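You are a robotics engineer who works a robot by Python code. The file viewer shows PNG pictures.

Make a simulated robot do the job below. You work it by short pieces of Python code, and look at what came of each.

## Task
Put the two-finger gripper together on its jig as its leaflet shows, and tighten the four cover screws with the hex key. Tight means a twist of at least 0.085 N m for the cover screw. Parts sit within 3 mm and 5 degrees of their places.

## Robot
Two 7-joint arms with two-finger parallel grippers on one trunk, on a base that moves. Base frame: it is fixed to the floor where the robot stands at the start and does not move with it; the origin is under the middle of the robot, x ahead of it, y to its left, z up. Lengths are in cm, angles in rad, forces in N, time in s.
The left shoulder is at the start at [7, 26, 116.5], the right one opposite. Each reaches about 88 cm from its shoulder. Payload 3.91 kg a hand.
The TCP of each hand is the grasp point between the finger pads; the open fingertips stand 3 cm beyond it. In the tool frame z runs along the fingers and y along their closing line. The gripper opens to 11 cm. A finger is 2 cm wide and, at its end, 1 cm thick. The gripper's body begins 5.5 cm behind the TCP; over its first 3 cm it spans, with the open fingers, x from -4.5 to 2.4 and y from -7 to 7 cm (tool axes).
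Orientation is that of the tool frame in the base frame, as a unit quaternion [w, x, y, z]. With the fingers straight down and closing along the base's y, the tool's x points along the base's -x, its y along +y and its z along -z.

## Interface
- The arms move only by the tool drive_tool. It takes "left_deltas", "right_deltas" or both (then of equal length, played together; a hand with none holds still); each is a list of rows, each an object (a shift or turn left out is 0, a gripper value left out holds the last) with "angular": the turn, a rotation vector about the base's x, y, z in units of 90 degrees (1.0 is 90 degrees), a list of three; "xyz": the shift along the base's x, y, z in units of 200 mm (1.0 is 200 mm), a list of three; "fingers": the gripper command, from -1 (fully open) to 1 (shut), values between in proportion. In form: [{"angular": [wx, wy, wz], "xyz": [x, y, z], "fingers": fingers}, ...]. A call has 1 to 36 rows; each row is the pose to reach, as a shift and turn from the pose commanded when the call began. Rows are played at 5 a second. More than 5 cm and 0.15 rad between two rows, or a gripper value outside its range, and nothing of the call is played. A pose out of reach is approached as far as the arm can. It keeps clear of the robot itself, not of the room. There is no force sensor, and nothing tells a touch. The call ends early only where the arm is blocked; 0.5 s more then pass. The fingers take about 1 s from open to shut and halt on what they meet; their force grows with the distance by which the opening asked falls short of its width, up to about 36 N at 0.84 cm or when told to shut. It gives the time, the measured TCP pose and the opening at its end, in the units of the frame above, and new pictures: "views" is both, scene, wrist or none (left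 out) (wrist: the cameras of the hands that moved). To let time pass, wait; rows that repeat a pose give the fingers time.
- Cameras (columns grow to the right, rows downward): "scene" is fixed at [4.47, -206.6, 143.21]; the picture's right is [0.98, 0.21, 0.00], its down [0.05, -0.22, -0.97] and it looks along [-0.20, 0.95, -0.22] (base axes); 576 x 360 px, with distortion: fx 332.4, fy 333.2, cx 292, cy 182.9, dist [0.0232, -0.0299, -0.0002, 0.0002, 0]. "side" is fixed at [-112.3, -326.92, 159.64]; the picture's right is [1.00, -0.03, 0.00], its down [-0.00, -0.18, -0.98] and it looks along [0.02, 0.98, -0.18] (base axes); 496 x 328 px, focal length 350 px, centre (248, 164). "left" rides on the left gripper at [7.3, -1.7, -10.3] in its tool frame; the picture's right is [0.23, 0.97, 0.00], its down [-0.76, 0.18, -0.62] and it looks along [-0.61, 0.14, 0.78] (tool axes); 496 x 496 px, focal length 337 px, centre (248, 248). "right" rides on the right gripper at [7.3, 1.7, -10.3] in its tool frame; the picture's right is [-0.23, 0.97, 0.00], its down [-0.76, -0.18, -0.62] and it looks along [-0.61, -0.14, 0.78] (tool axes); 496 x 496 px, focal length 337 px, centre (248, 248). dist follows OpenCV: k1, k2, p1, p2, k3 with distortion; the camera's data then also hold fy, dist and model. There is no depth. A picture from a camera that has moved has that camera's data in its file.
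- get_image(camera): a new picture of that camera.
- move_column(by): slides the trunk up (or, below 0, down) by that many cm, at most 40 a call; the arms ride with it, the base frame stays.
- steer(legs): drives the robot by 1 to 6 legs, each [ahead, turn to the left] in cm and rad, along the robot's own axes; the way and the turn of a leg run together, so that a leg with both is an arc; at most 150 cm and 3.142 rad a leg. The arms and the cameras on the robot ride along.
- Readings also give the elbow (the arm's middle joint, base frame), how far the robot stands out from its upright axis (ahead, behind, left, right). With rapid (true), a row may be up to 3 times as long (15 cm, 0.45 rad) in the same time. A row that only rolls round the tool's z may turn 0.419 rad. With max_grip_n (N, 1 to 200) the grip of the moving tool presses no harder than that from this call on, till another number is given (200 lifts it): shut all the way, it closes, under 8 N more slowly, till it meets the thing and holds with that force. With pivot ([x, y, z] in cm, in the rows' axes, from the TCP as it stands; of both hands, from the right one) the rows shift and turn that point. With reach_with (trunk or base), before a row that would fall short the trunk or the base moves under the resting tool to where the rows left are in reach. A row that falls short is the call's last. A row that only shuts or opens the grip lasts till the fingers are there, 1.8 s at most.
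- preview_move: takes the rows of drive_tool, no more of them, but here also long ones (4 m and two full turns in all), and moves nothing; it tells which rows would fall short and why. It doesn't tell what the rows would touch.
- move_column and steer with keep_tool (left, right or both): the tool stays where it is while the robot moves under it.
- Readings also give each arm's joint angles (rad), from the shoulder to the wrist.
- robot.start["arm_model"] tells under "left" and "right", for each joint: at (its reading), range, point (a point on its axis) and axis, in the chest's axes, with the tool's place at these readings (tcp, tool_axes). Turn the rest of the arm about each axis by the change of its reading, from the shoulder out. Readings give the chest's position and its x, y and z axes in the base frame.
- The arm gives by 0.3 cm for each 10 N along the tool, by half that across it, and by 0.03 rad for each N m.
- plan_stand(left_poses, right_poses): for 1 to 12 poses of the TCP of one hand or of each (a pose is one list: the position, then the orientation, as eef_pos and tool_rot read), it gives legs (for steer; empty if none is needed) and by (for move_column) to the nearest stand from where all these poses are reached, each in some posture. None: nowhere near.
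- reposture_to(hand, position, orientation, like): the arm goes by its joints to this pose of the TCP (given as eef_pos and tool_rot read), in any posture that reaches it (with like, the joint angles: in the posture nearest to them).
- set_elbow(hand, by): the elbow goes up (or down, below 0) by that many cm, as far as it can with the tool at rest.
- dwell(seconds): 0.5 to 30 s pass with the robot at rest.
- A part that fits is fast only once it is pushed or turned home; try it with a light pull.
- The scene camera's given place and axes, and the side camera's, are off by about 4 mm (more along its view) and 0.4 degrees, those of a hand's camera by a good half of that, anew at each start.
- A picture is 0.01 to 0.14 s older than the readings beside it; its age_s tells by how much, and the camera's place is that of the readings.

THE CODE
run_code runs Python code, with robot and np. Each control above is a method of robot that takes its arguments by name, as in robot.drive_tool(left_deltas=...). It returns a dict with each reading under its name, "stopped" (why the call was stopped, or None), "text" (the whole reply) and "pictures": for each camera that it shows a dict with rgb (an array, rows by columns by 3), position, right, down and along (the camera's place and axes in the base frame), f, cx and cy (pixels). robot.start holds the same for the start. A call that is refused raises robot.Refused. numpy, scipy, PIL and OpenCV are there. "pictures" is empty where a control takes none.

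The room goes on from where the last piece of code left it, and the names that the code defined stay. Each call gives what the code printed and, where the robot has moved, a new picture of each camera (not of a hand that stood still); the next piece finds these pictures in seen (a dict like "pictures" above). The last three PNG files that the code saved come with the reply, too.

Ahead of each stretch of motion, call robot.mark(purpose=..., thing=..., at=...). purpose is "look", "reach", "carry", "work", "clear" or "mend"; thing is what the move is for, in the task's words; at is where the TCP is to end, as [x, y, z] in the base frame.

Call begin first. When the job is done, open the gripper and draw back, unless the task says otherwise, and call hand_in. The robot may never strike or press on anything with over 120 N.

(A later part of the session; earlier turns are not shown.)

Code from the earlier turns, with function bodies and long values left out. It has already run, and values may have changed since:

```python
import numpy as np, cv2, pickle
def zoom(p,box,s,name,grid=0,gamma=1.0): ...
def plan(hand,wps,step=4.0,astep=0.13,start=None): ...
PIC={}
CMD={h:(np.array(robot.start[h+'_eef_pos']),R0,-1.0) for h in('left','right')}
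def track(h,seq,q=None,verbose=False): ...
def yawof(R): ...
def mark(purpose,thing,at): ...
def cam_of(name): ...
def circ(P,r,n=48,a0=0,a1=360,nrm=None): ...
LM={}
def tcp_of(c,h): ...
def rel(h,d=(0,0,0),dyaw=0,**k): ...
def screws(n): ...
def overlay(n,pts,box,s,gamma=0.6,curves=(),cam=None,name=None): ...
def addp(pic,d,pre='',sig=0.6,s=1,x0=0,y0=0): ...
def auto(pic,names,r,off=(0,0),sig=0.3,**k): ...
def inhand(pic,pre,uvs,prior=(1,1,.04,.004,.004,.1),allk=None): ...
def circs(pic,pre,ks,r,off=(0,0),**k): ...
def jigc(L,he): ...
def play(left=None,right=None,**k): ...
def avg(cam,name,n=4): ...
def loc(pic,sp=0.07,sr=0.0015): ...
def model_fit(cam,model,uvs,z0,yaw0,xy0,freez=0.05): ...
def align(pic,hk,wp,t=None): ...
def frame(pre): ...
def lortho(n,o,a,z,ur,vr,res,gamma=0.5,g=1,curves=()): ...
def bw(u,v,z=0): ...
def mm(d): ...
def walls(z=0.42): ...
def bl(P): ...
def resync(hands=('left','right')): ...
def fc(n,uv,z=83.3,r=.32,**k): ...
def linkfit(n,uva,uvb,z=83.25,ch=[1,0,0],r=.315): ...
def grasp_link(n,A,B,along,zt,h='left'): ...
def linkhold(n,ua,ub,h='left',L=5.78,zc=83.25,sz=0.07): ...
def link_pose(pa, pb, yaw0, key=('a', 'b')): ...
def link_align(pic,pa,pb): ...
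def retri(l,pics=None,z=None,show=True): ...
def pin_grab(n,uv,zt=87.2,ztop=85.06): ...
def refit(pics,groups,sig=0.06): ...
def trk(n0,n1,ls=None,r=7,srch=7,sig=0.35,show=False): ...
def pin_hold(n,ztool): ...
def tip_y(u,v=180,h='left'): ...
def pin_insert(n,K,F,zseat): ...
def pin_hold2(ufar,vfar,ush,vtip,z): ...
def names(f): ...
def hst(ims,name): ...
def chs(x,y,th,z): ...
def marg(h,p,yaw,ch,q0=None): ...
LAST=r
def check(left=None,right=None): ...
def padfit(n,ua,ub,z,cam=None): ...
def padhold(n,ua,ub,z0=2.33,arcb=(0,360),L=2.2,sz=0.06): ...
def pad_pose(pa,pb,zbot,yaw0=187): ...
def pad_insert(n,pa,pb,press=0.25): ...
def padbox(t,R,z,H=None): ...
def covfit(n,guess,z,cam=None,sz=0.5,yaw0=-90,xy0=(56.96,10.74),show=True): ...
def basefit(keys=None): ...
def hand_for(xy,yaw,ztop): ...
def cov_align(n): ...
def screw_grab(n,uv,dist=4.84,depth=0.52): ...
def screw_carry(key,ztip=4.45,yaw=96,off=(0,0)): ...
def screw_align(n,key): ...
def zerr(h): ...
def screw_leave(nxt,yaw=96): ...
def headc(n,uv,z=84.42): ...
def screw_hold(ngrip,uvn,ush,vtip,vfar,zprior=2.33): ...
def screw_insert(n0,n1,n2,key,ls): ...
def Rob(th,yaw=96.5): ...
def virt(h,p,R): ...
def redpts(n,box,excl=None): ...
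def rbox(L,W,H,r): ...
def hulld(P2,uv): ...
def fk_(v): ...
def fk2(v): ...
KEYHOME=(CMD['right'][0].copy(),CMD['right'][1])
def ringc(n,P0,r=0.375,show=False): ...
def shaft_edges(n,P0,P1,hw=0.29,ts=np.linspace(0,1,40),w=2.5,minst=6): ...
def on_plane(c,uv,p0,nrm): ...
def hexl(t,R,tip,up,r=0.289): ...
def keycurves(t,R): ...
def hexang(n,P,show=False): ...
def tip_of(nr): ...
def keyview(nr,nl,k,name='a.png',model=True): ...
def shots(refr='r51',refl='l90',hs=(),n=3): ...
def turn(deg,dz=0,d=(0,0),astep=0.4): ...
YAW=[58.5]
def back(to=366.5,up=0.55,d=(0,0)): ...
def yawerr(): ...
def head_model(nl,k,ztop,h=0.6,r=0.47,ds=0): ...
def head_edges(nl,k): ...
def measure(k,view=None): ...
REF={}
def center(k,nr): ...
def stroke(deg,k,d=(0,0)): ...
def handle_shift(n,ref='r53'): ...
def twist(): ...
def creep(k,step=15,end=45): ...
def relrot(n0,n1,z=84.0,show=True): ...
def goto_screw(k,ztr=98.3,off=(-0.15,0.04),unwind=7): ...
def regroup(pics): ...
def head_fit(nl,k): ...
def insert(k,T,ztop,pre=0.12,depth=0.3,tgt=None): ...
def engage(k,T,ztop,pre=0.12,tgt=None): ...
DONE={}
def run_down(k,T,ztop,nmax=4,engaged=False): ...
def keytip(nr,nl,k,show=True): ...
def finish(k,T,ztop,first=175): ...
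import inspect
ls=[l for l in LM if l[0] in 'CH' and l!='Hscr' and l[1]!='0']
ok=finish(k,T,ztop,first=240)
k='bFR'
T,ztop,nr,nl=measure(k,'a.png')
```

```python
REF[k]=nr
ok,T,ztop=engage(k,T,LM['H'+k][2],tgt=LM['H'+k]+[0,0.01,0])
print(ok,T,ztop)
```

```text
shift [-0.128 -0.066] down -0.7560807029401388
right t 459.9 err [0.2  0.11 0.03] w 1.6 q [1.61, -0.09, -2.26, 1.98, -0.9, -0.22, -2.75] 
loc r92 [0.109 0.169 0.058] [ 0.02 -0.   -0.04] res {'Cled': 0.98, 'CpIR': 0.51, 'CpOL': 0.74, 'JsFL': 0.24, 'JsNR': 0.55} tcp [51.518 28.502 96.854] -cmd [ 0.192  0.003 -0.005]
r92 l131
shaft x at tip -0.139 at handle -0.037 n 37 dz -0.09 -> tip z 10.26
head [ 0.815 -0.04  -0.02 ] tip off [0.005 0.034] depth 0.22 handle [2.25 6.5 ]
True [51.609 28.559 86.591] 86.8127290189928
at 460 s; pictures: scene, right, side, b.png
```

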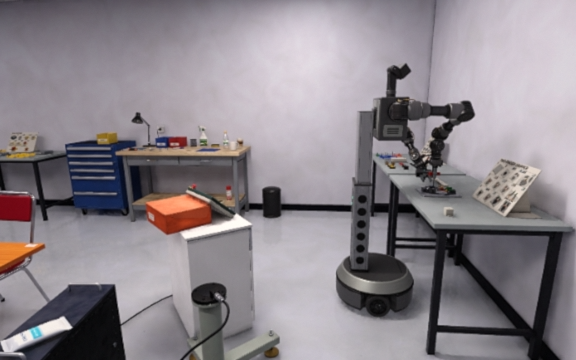

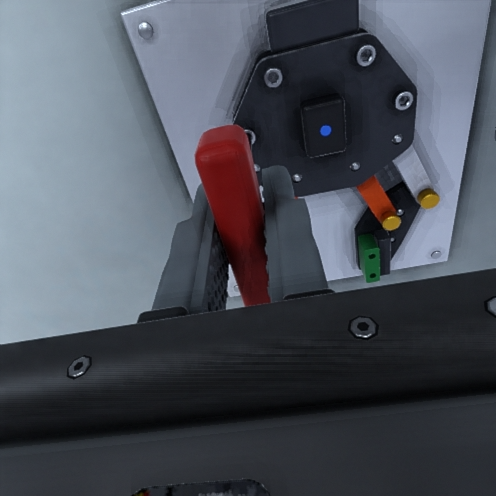

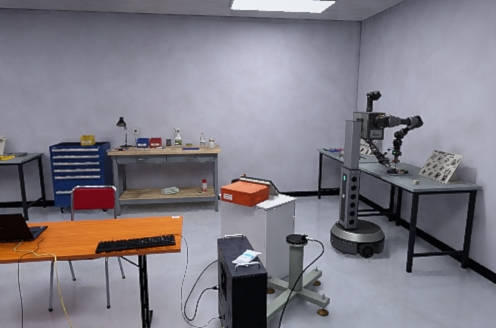

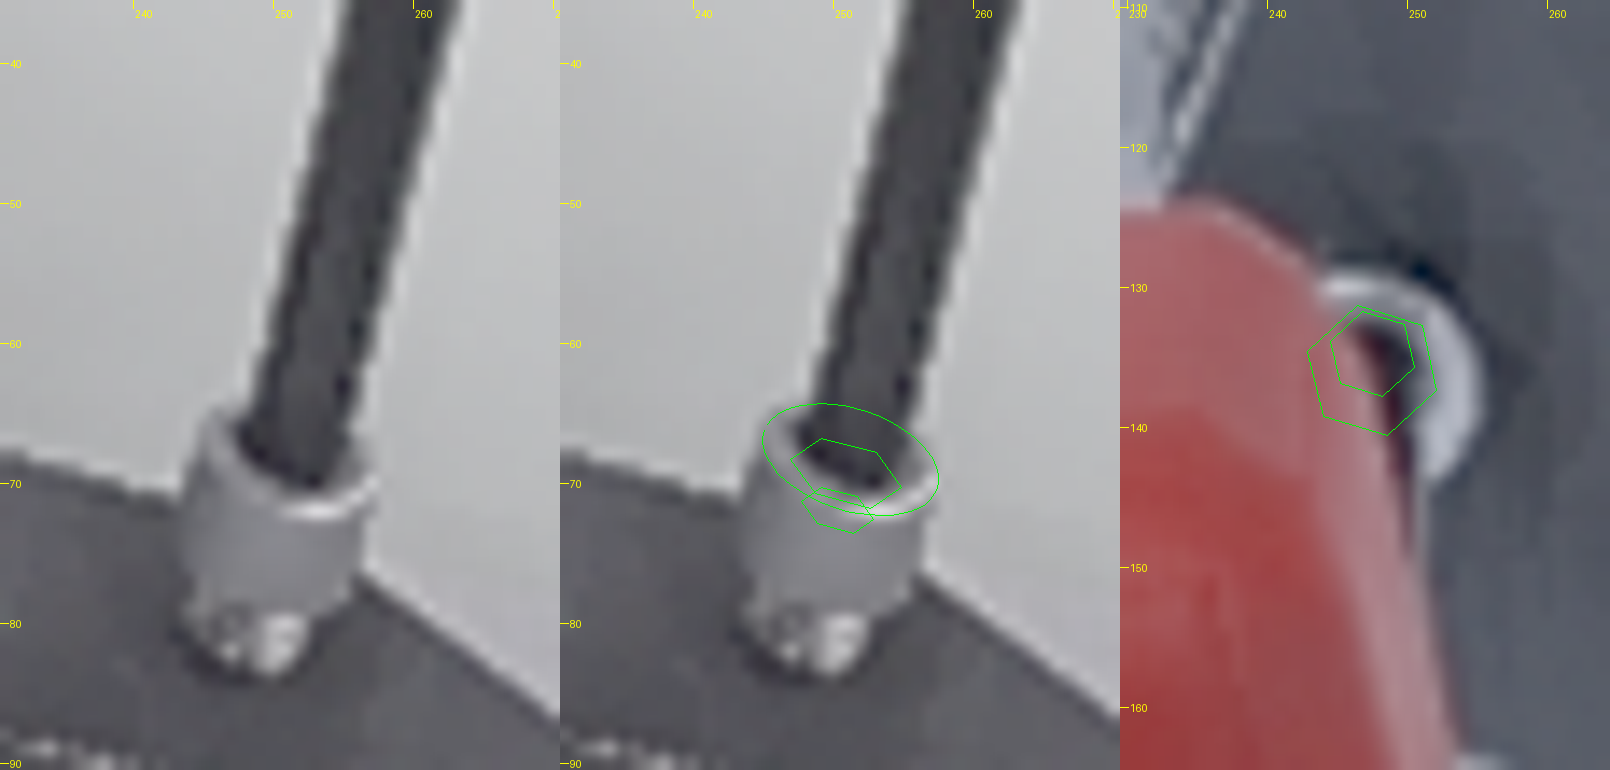

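```python
ok,T,ztop=run_down(k,T,ztop,nmax=4,engaged=True); print(ok,T,ztop,DONE)
```

```text
right t 463.2 err [ 0.24  0.06 -0.17] w 1.6 q [1.44, 0.02, -2.0, 1.95, -1.22, -0.28, 2.56] 
  yaw 58.5 w 1.6 yawerr -0.09
     twist 2.0 6.375
right t 466.7 err [ 0.21 -0.04 -0.05] w 1.6 q [1.64, -0.09, -2.26, 2.0, -0.9, -0.2, -2.73] 
loc r93 [ 0.071 -0.122 -0.039] [-0.01  0.01 -0.01] res {'Cled': 0.8, 'CpIR': 0.43, 'CpOL': 0.9, 'JsFL': 0.25, 'JsNR': 0.27} tcp [51.593 28.5   97.33 ] -cmd [ 0.199 -0.017 -0.124]
r93 l132
shaft x at tip -0.112 at handle -0.060 n 34 dz -0.02 -> tip z 10.27
head [ 0.812 -0.11  -0.02 ] tip off [0.056 0.025] depth -0.31 handle [2.25 6.62]
==== stroke 1 sank 0.07 total 0.11
shift [-0.056 -0.025] down -0.7349259623186555
right t 467.8 err [0.14 0.13 0.09] w 1.6 q [1.63, -0.09, -2.26, 1.98, -0.89, -0.21, -2.74] 
loc r94 [ 0.061  0.035 -0.   ] [ 0.    0.01 -0.01] res {'Cled': 1.0, 'CpIR': 0.56, 'CpOL': 0.8, 'JsFL': 0.44, 'JsNR': 0.29} tcp [51.545 28.524 96.761] -cmd [0.206 0.032 0.042]
r94 l133
shaft x at tip -0.109 at handle -0.058 n 37 dz -0.03 -> tip z 10.27
head [ 0.775 -0.12  -0.02 ] tip off [0.006 0.03 ] depth 0.24 handle [2.25 6.75]
right t 471.1 err [ 0.22  0.08 -0.09] w 1.6 q [1.43, 0.02, -2.01, 1.95, -1.21, -0.29, 2.55] 
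  yaw 58.5 w 1.6 yawerr 0.07
     twist 1.875 7.0
right t 474.6 err [ 0.03 -0.03 -0.08] w 1.6 q [1.64, -0.09, -2.27, 1.99, -0.88, -0.2, -2.74] 
loc r95 [ 0.129 -0.064  0.096] [-0.    0.   -0.02] res {'Cled': 1.02, 'CpIR': 0.26, 'CpOL': 0.75, 'JsFL': 0.25, 'JsNR': 0.5} tcp [51.593 28.474 97.21 ] -cmd [ 0.207 -0.018 -0.103]
r95 l134
shaft x at tip -0.087 at handle -0.060 n 35 dz -0.07 -> tip z 10.25
head [ 0.763 -0.16   0.   ] tip off [0.04  0.005] depth -0.27 handle [2.   7.38]
==== stroke 2 sank 0.04 total 0.16
shift [-0.04  -0.005] down -0.6904216784537311
right t 475.8 err [ 0.13 -0.04 -0.02] w 1.6 q [1.62, -0.1, -2.28, 1.98, -0.88, -0.22, -2.74] 
loc r96 [ 0.098 -0.022 -0.021] [-0.01  0.01 -0.02] res {'Cled': 1.17, 'CpIR': 0.46, 'CpOL': 0.82, 'JsFL': 0.25, 'JsNR': 0.33} tcp [51.485 28.428 96.615] -cmd [ 0.139 -0.06  -0.008]
r96 l135
shaft x at tip -0.152 at handle -0.063 n 39 dz -0.08 -> tip z 10.23
head [ 0.706 -0.17   0.02 ] tip off [0.002 0.001] depth 0.30 handle [2.12 7.25]
right t 479.0 err [ 0.12  0.1  -0.07] w 1.6 q [1.43, 0.02, -2.01, 1.94, -1.21, -0.28, 2.56] 
  yaw 58.5 w 1.6 yawerr -0.09
     twist 1.75 7.375
right t 482.5 err [ 0.08 -0.05  0.  ] w 1.6 q [1.64, -0.1, -2.28, 1.99, -0.87, -0.2, -2.73] 
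loc r97 [ 0.019 -0.023 -0.025] [-0.01  0.01 -0.01] res {'Cled': 1.08, 'CpIR': 0.35, 'CpOL': 0.68, 'JsFL': 0.26, 'JsNR': 0.28} tcp [51.599 28.547 97.178] -cmd [ 0.158 -0.018 -0.039]
r97 l136
shaft x at tip 0.007 at handle -0.043 n 35 dz -0.13 -> tip z 10.20
head [ 0.73 -0.26  0.  ] tip off [-0.05   0.072] depth -0.38 handle [2.   7.75]
==== stroke 3 sank 0.09 total 0.26
shift [ 0.05  -0.072] down -0.8022206850067732
right t 483.9 err [0.11 0.08 0.2 ] w 1.6 q [1.63, -0.1, -2.29, 1.98, -0.87, -0.21, -2.74] 
loc r98 [0.039 0.227 0.06 ] [ 0.02 -0.   -0.01] res {'Cled': 0.95, 'CpIR': 0.67, 'CpOL': 0.65, 'JsFL': 0.47, 'JsNR': 0.28} tcp [51.691 28.466 96.523] -cmd [ 0.2   -0.026  0.109]
r98 l137
shaft x at tip 0.015 at handle -0.034 n 40 dz -0.15 -> tip z 10.18
head [ 0.752 -0.27  -0.02 ] tip off [ 0.022 -0.017] depth 0.23 handle [2.   7.75]
right t 487.2 err [ 0.15  0.04 -0.09] w 1.6 q [1.4, 0.03, -1.97, 1.94, -1.26, -0.3, 2.55] 
  yaw 58.5 w 1.6 yawerr -0.19
     twist 1.5 8.625
right t 490.7 err [ 0.11 -0.02  0.07] w 1.6 q [1.62, -0.08, -2.25, 1.99, -0.92, -0.2, -2.74] 
loc r99 [ 0.006  0.022 -0.035] [-0.01  0.02 -0.02] res {'Cled': 0.98, 'CpIR': 0.56, 'CpOL': 1.0, 'JsFL': 0.31, 'JsNR': 0.37} tcp [51.553 28.5   96.955] -cmd [ 0.132 -0.038 -0.054]
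r99 l138
shaft x at tip -0.005 at handle -0.043 n 37 dz -0.24 -> tip z 10.12
head [ 0.621 -0.36  -0.04 ] tip off [-0.104  0.002] depth -0.35 handle [1.75 9.  ]
==== stroke 4 sank 0.09 total 0.36
True [51.5   28.526 86.838] 86.4927290189928 {'bRR': 4, 'bRL': 4, 'bFR': 4}
at 491 s; pictures: scene, side, b.png, a.png
```

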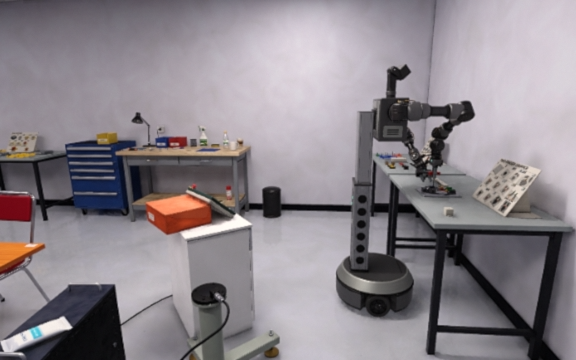

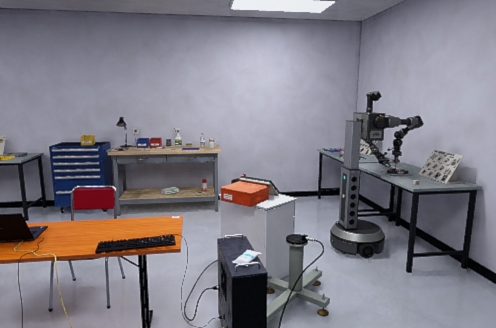

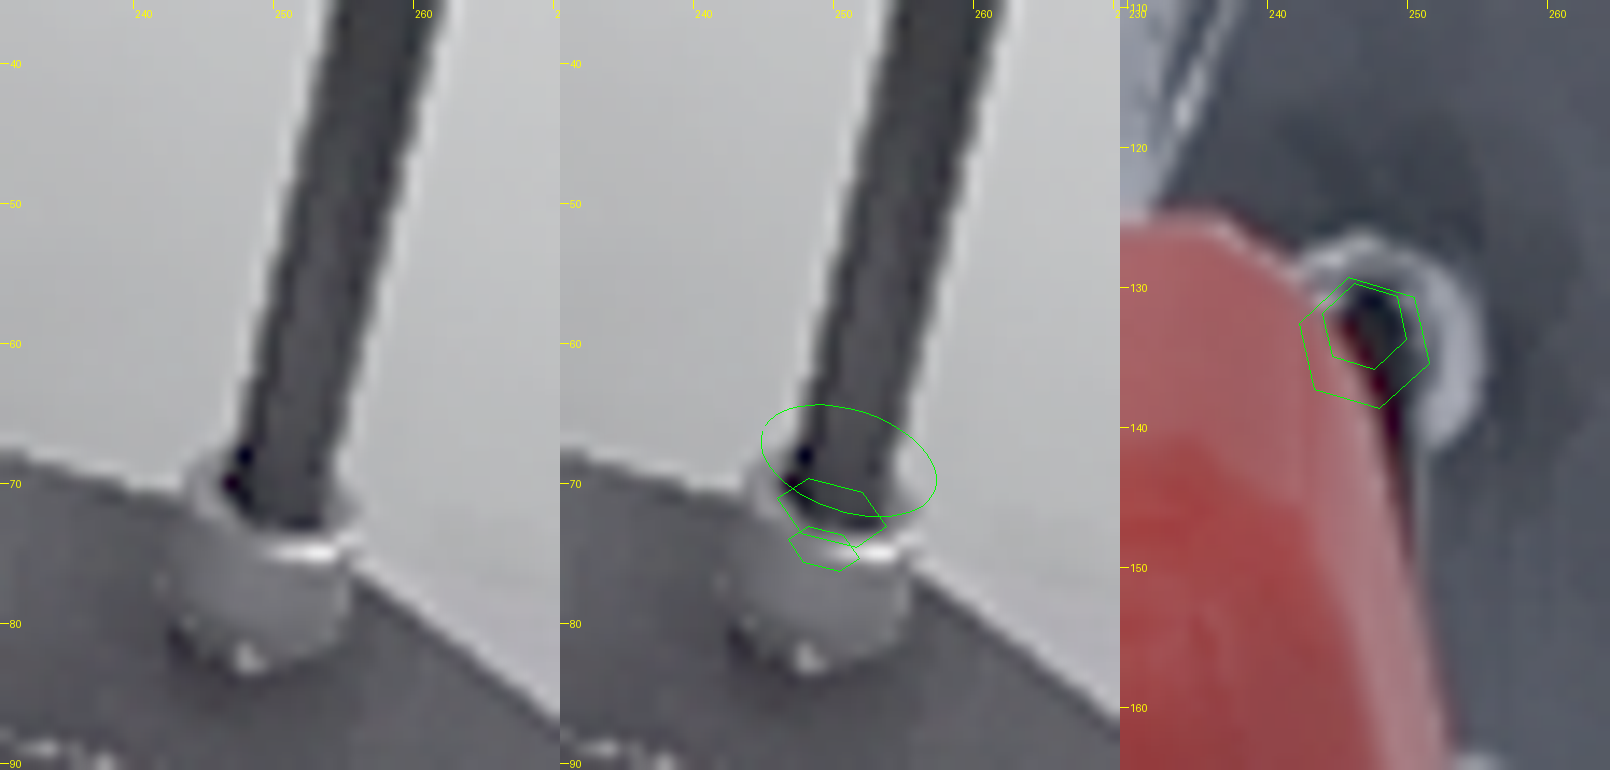

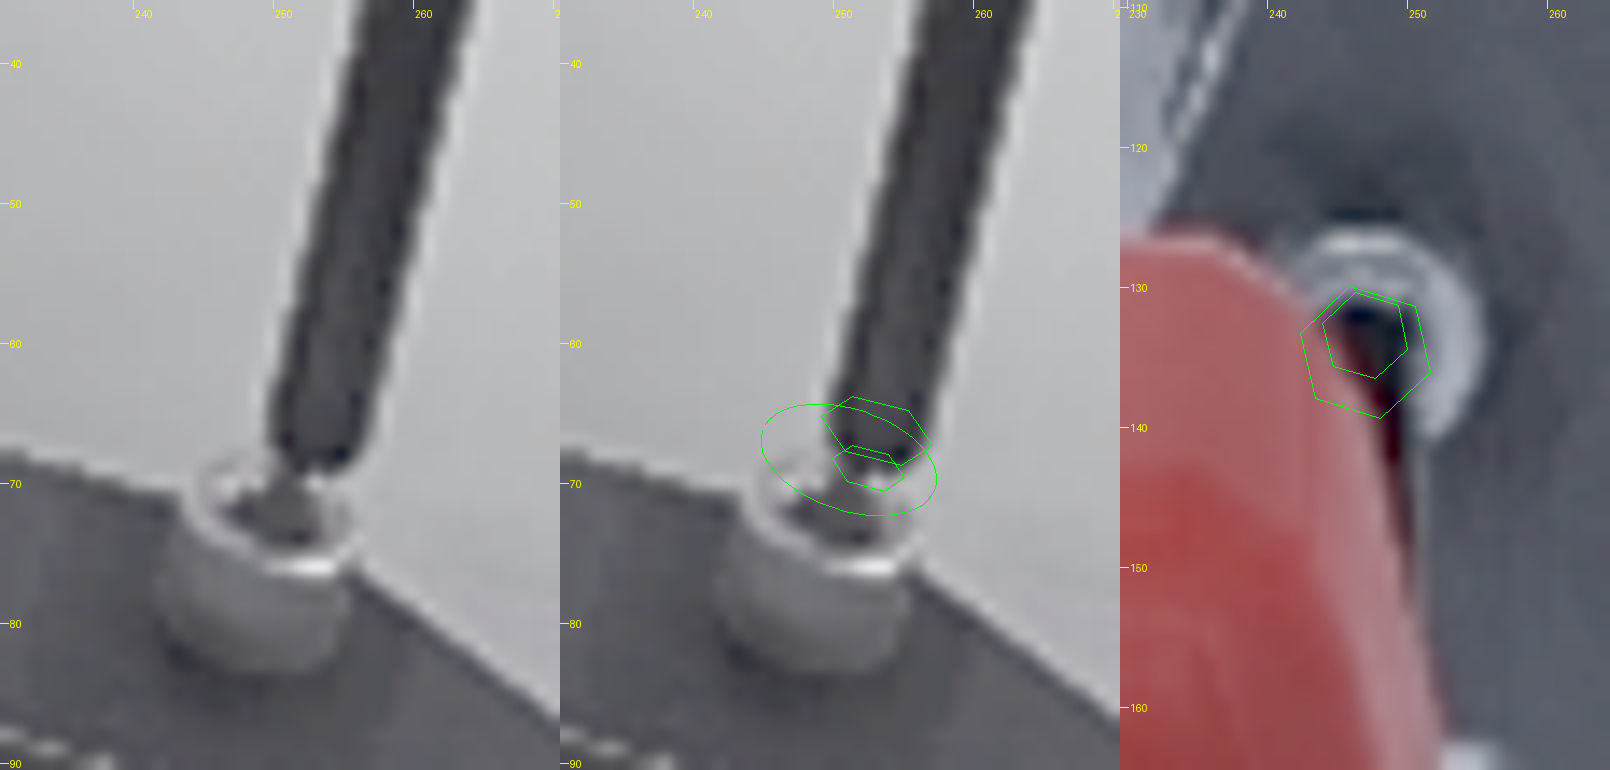

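```python
ok=finish(k,T,ztop+0.02,first=240); print(ok,YAW)
nr,nl=shots(refr=None); print(head_fit(nl,k)); keyview(nr,nl,k)
```

```text
shift [ 0.104 -0.002] down -0.7455498073022682
right t 491.9 err [ 0.11 -0.01  0.05] w 1.6 q [1.61, -0.08, -2.26, 1.97, -0.91, -0.21, -2.75] 
loc r100 [-0.05  -0.003 -0.005] [-0.    0.02 -0.03] res {'Cled': 1.06, 'CpIR': 0.55, 'CpOL': 0.9, 'JsFL': 0.14, 'JsNR': 0.55} tcp [51.716 28.531 96.278] -cmd [ 0.191 -0.005  0.014]
r100 l139
shaft x at tip 0.017 at handle -0.031 n 41 dz -0.28 -> tip z 10.07
head [ 0.557 -0.37  -0.06 ] tip off [0.025 0.015] depth 0.27 handle [1.75 9.12]
right t 494.6 err [ 0.12  0.09 -0.12] w 1.6 q [1.43, 0.02, -2.02, 1.94, -1.2, -0.3, 1.36] 
  yaw 126.5 w 1.6 yawerr 0.01
     twist -0.27
right t 495.3 err [ 0.15 -0.12 -0.09] w 1.6 q [1.4, 0.03, -1.98, 1.94, -1.24, -0.31, 1.74] 
  yaw 104.5 w 1.6 yawerr 0.04
     twist -0.77
right t 496.0 err [ 0.19 -0.09 -0.09] w 1.74 q [1.43, 0.02, -2.02, 1.94, -1.2, -0.29, 2.12] 
  yaw 82.5 w 1.74 yawerr 0.53
     twist -8.03
True [82.5]
r101 l140
[ 0.628 -0.46  -0.08 ]
at 496 s; pictures: scene, right, side, b.png, a.png
```

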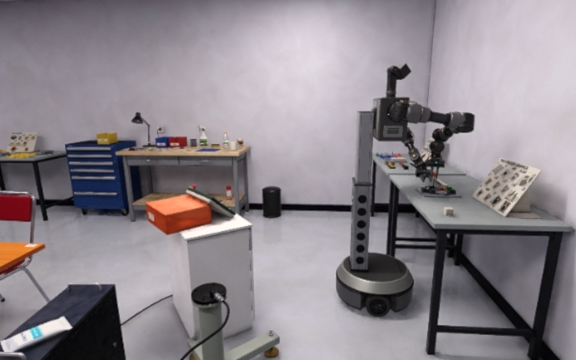

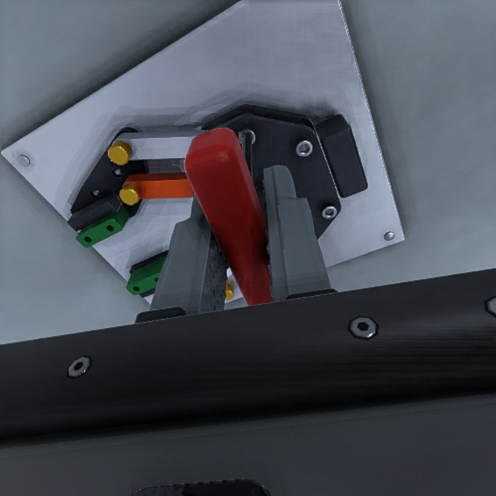

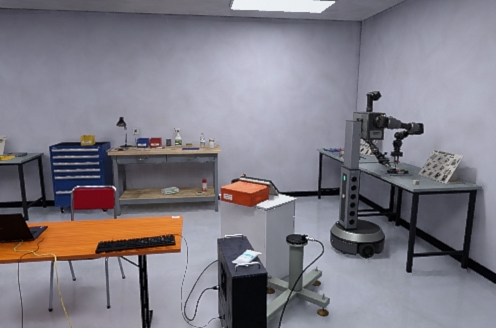

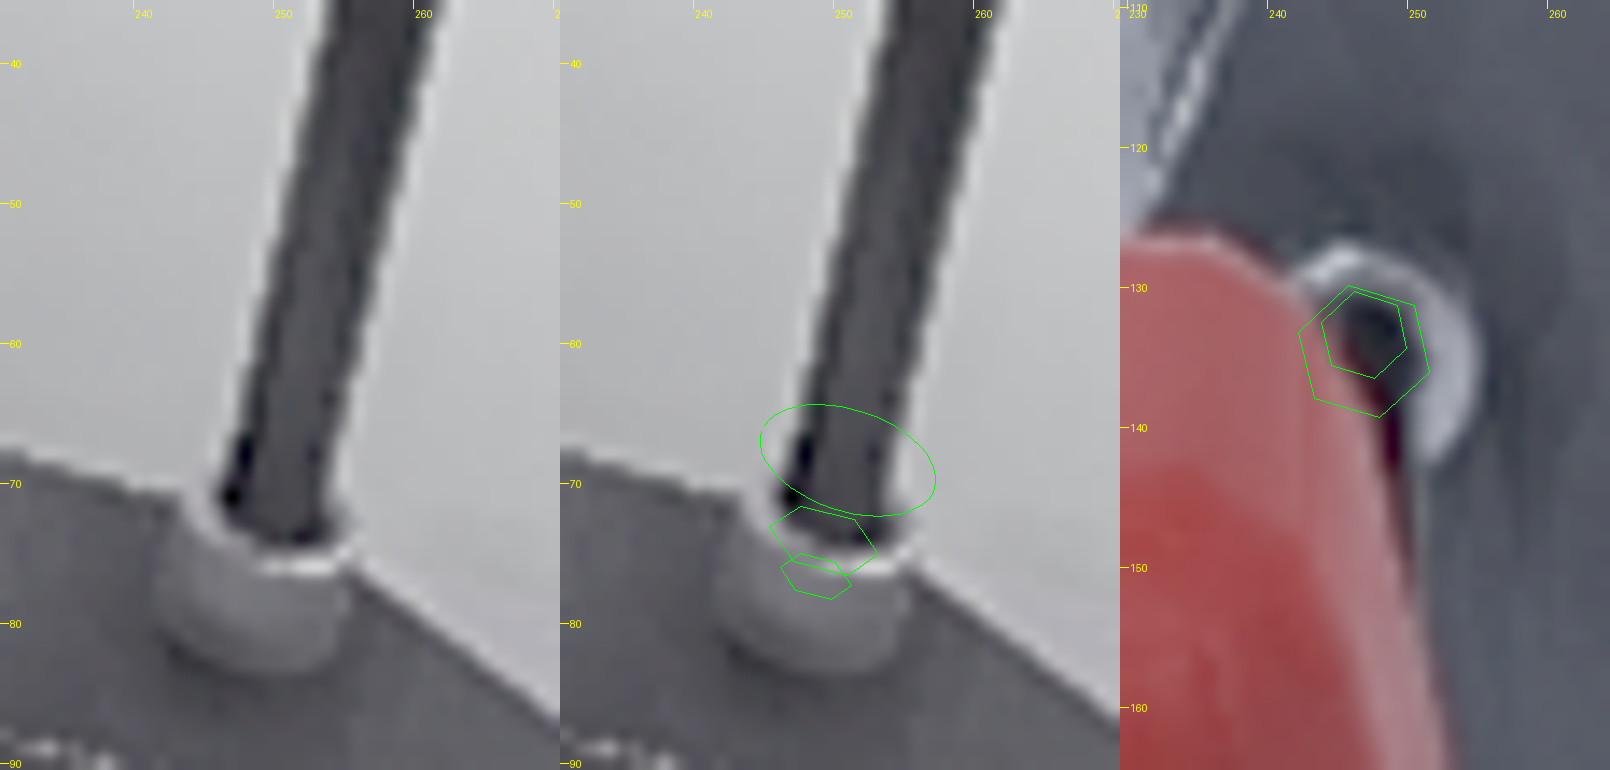

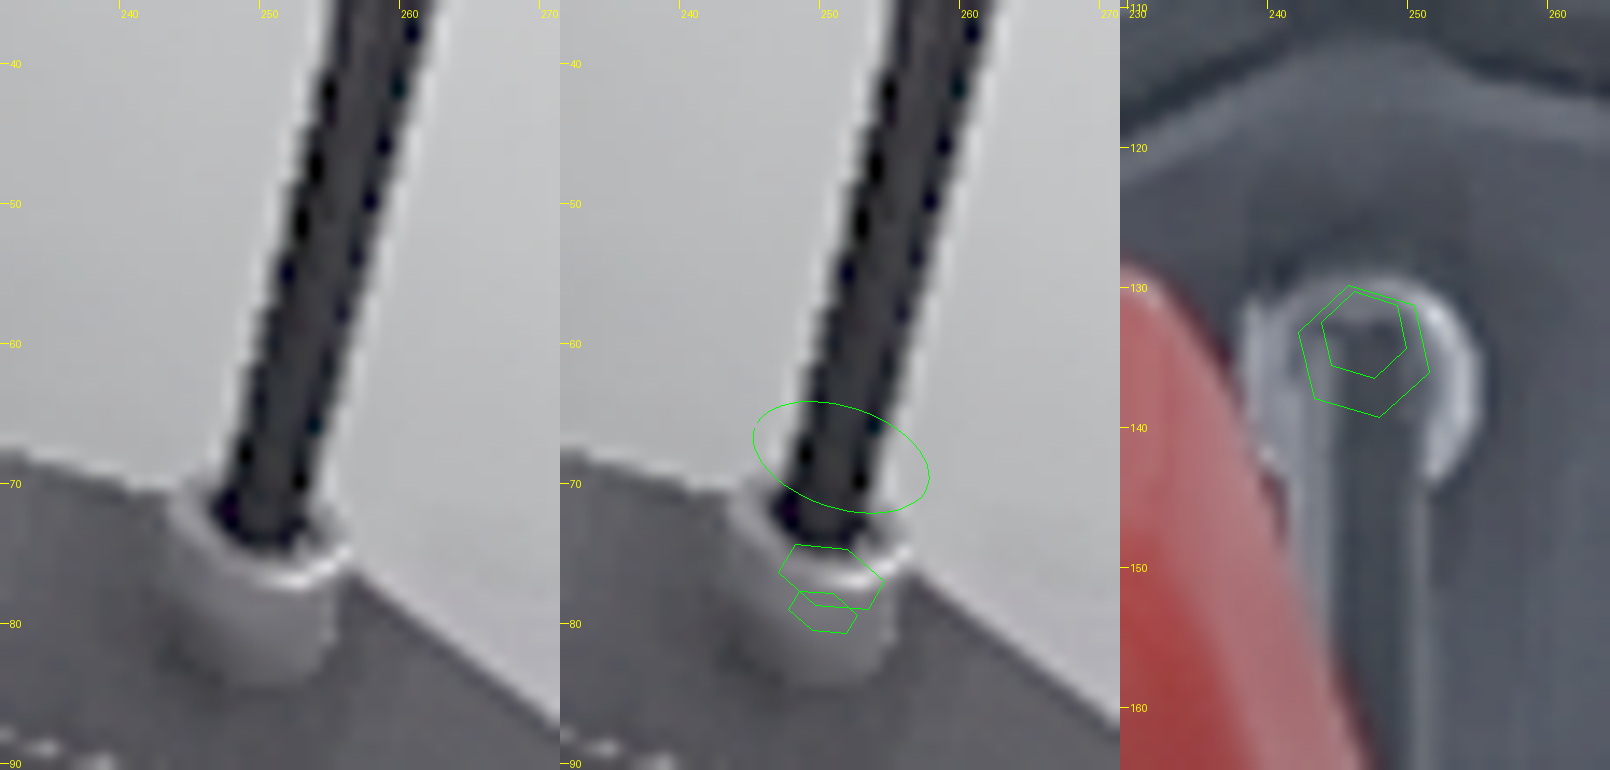

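```python
avg('right','rT0',6); e0=yawerr(); q0=np.array(LAST['right_joint angles'])
mark('clear','hex key',CMD['right'][0])
play(right=plan('right',[dict(rv=[0,0,np.radians(7)])]),max_grip_n=6); YAW[0]+=7
avg('right','rT1',6); print(handle_shift('rT0'),handle_shift('rT1'))
v=relrot('rT0','rT1'); print('give deg',7-np.degrees(v[5]),'Nm',np.radians(7-np.degrees(v[5]))/0.03, e0,yawerr(), np.array(LAST['right_joint angles'])-q0)
```

```text
rT0 tcp [51.511 28.588 96.094] -cmd [ 0.075  0.057 -0.091] yaw 82.89 z [ 0.002 -0.004]
right t 496.6 err [ 0.18 -0.09 -0.09] w 1.61 q [1.43, 0.02, -2.02, 1.94, -1.2, -0.29, 2.02] 
rT1 tcp [51.531 28.568 96.078] -cmd [ 0.096  0.038 -0.107] yaw 89.12 z [-0.    -0.007]
(-6.625, 10.125) (1.0, 9.625)
n 115 shift [-0.004  0.113  0.121] rot deg [-0.693  0.205  6.116] rms 0.71
give deg 0.8837567841799085 Nm 0.5141488556925446 0.5292377967067955 -0.3103925198882178 [ 0.003 -0.004 -0.005  0.     0.006  0.003 -0.106]
at 497 s; pictures: scene, right, side
```

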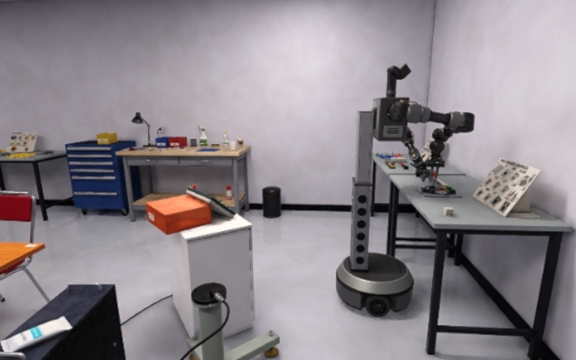

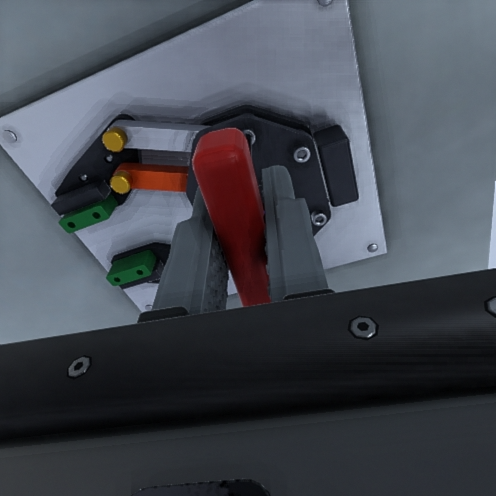

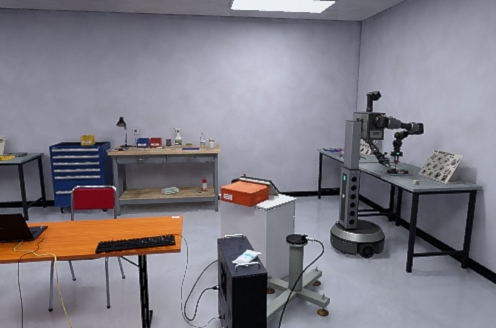

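```python
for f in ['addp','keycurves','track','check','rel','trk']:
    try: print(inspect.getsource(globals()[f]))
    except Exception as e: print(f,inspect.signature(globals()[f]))
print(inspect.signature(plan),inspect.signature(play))
LS={l:LM[l] for l in ['JsFR','JsNR','JsNL','JsFL','CpOR','CpIR']}; LS.update({'S'+q:LM['C'+q]+[0,0,0.62] for q in ['bRR','bRL','bFR']})
hst([overlay('rT1',LS,(0,0,400,290),4,gamma=0.6)],'a.png')
hst([zoom(PIC[n],(205,70,290,190),7,'/tmp/t.bmp',10,0.6) for n in ['r48','r49','r50']],'b.png')
print(KEYHOME, [ (n,PIC[n].get('cmd',[None])[0]) for n in ['r47','r48','r49','r50']])
```

```text
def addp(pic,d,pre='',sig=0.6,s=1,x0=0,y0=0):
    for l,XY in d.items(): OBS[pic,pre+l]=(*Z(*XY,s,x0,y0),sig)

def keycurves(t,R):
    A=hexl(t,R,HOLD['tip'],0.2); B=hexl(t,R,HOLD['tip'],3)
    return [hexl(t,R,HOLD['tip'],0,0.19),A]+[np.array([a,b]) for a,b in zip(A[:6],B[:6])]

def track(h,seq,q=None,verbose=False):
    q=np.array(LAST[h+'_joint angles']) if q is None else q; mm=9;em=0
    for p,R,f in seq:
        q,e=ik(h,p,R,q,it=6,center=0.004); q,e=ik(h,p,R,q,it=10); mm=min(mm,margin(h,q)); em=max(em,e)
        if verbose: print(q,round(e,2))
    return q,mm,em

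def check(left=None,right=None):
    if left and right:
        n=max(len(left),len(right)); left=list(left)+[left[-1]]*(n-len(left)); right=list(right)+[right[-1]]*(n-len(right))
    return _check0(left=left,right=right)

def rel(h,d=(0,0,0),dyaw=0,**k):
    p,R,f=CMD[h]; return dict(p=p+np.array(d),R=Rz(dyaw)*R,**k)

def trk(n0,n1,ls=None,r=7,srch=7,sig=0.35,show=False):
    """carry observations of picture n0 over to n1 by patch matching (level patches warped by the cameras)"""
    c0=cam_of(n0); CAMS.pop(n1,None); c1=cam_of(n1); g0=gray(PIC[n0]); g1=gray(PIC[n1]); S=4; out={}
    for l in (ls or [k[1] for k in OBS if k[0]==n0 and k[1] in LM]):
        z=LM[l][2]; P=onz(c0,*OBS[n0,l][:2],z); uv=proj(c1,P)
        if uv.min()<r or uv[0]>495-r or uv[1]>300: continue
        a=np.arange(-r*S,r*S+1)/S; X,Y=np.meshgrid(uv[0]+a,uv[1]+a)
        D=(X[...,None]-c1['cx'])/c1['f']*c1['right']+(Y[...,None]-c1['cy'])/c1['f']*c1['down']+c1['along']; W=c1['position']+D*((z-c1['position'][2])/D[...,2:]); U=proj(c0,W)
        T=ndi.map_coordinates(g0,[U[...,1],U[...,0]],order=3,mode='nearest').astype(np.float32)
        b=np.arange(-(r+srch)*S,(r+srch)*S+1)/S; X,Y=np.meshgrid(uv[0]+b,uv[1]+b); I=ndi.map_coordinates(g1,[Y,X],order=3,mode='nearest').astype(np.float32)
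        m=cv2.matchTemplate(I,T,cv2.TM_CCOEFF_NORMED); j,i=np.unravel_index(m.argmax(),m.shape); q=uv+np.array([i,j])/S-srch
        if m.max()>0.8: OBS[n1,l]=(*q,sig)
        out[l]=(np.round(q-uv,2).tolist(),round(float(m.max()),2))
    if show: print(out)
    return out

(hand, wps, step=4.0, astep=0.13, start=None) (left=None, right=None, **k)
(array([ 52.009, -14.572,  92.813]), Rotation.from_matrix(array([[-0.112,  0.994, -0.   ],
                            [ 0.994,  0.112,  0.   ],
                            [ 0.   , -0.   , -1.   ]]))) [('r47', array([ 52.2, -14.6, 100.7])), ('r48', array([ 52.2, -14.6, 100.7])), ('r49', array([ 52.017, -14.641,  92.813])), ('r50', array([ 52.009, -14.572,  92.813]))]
at 497 s; pictures: a.png, b.png
```

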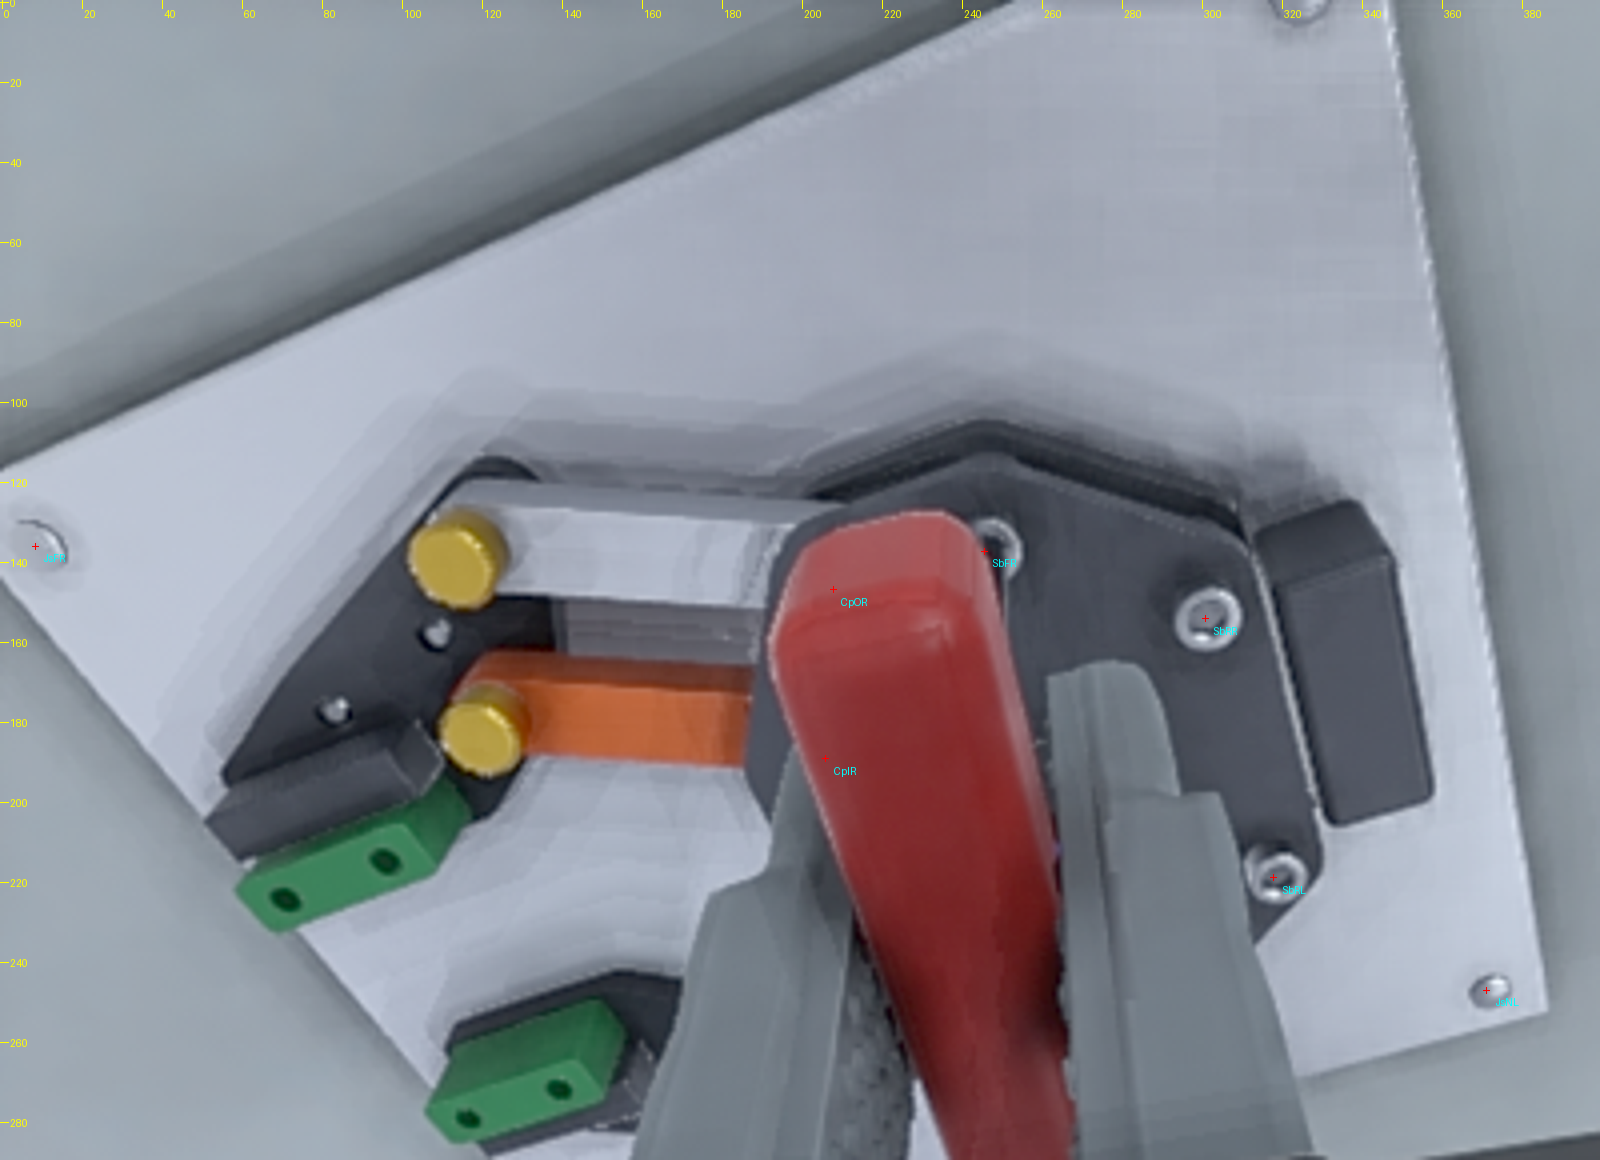

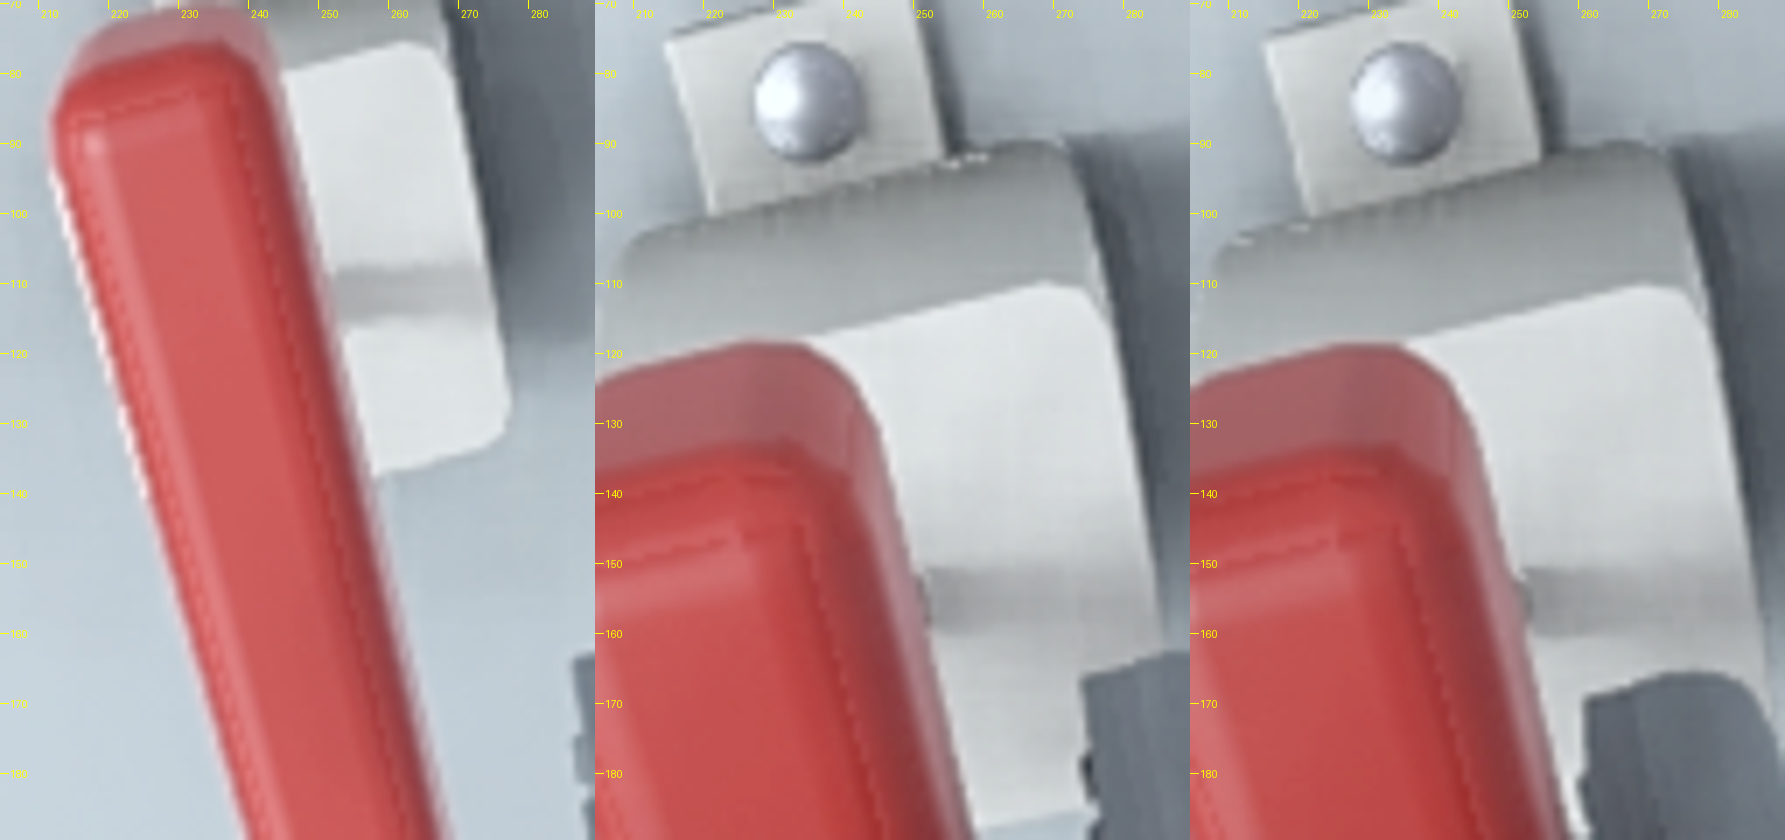

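```python
for q in ['bRR','bRL','bFR','bFL']: LM['S'+q]=LM['C'+q]+[0,0,0.62]
addp('rT1',{'JsNL':(1490,991),'SbRR':(1208,619),'SbRL':(1276,875),'JsFR':(39,546)},s=4)
t,R=loc('rT1'); print('tip in tool',R.inv().apply(LM['SbFR']-[0,0,0.3]-t))
p=CMD['right'][0]; y0=YAW[0]
PH=np.array([52.05,-14.55,97.0])
wp=[dict(p=p+[0,0,0.4],rv=[0,0,np.radians(2)]),dict(p=p+[0,0,1.0],rv=[0,0,np.radians(3)]),dict(p=p+[0.1,-0.5,2.3],rv=[0,0,np.radians(8)],astep=0.145)]
# flowing arc
from scipy.interpolate import CubicSpline
K=np.array([p+[0.1,-0.5,2.3],[53.5,22,99.4],[55.6,12,99.7],[55.8,1,99.7],[54,-10,99.2],PH+[0.05,0.3,0.9]]); s=np.r_[0,np.cumsum(np.linalg.norm(np.diff(K,axis=0),axis=1))]; cs=CubicSpline(s,K,bc_type='natural')
n=21; rot=276.45-y0-13-2
u=np.linspace(0,1,n+1)[1:]; ss=s[-1]*(0.5*u+0.5*(3*u**2-2*u**3))
wp+=[dict(p=cs(a),rv=[0,0,np.radians(rot/n)],astep=0.148) for a in ss]+[dict(p=PH,rv=[0,0,np.radians(2)])]
seqR=plan('right',wp); print(len(seqR),rot/n,yawof(seqR[-1][1]),track('right',seqR,verbose=False))
print(check(right=seqR)); print(CMD['left'],LAST['left_joint angles'])
print({k_:v for k_,v in LAST.items() if k_ not in('text','pictures')})
```

```text
loc rT1 [ 0.05  -0.017  0.008] [-0.   -0.01 -0.  ] res {'JsNL': 0.48, 'SbRR': 0.24, 'SbRL': 0.54, 'JsFR': 0.14} tcp [51.581 28.551 96.086] -cmd [ 0.145  0.021 -0.099]
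tip in tool [-0.046 -0.021  9.916]
25 8.188095238095238 -83.55000000000045 (array([ 1.43 ,  1.331, -2.034,  2.098, -1.052, -0.318, -2.462]), np.float64(0.29971265885852816), np.float64(0.001277433380289119))
every row is in reach
True
(array([49.5, 44.7, 89.6]), Rotation.from_matrix(array([[ 0.039, -0.994,  0.106],
                            [-0.34 , -0.113, -0.934],
                            [ 0.94 ,  0.   , -0.342]])), 0.2727272727272727) [0.808, 0.789, -1.906, 1.672, 0.049, 0.419, -2.512]
{'stopped': None, 't': 496.6, 'left_eef_pos': [49.63, 44.73, 89.62], 'left_tool_rot': [0.383, 0.611, -0.546, 0.427], 'left_gripper_width': 3.95, 'left_joint angles': [0.808, 0.789, -1.906, 1.672, 0.049, 0.419, -2.512], 'left_elbow': [37.19, 82.27, 117.64], 'right_eef_pos': [51.62, 28.44, 96.09], 'right_tool_rot': [-0.001, -0.702, 0.712, -0.003], 'right_gripper_width': 1.61, 'right_joint angles': [1.431, 0.017, -2.021, 1.939, -1.197, -0.288, 2.016], 'right_elbow': [62.41, 9.9, 131.75], "right joints allow a turn about the tool's z of": [1.047, -5.061], 'trunk travel left (down, up)': [-89.2, 4.8], 'robot x, y, heading': [15.49, 28.8, 0.103], 'stands out': [51.4, 28.4, 58.7, 32.8], 'chest position': [15.48, 28.86, 138.28], 'chest axes': [[0.9948, 0.1023, -0.0001], [-0.1023, 0.9948, -0.0001], [0.0001, 0.0001, 1.0]]}
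at 497 s; pictures: scene, side
```

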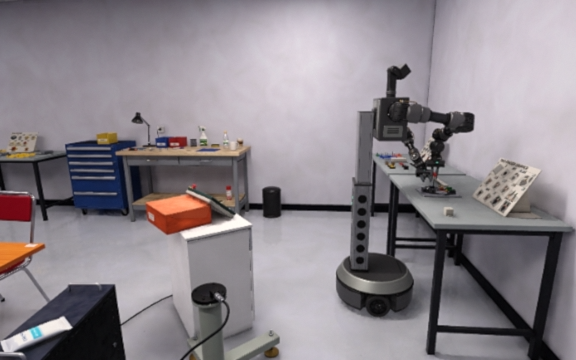

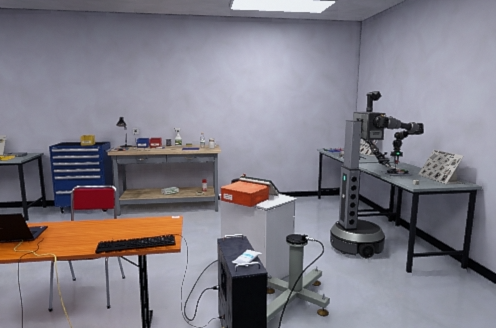

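```python
pl,Rl,fl=CMD['left']
u=np.linspace(0,1,13)[1:]; e=3*u**2-2*u**3
seqL=plan('left',[dict(p=pl+a*np.array([4.5,11.0,12.0])) for a in e])
print(len(seqL),track('left',seqL))
if check(left=seqL,right=seqR):
    mark('carry','hex key',PH)
    play(left=seqL,right=seqR,max_grip_n=6); YAW[0]=276.45
avg('right','rH1',4); avg('left','lE1',6)
print(handle_shift('rH1'))
hst([zoom(PIC['rH1'],(195,55,300,190),8,'/tmp/t.bmp',10,0.7),overlay('rH1',{'hole':np.array([52.27,-14.60,86.05]),'scr':LM['Hscr']},(195,55,300,190),8,gamma=0.7,curves=keycurves(*tcp_of(cam_of('rH1'),'right'))[:2]+[circ(np.array([52.27,-14.60,86.05]),0.35)])],'a.png')
zoom(PIC['lE1'],(110,60,370,260),7,'b.png',20,0.6)
```

```text
12 (array([ 1.013,  1.09 , -1.752,  1.807, -0.211,  0.611, -2.42 ]), np.float64(0.4880048183875969), np.float64(0.0005122025721920896))
every row is in reach
left t 502.2 err [ 0.11 -0.07 -0.07] w 3.95 q [1.08, 1.08, -1.85, 1.81, -0.15, 0.61, -2.39] 
right t 502.2 err [ 0.02  0.01 -0.09] w 1.61 q [1.52, 1.32, -2.14, 2.1, -1.02, -0.31, -2.46] 
rH1 tcp [ 52.078 -14.367  96.987] -cmd [ 0.028  0.183 -0.013] yaw -83.57 z [-0.002  0.005]
lE1 tcp [ 54.161  55.625 101.525] -cmd [ 0.161 -0.075 -0.075] yaw 96.45 z [ 0.103 -0.934]
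(0.875, 10.875)
at 502 s; pictures: scene, right, left, side, a.png, b.png
```

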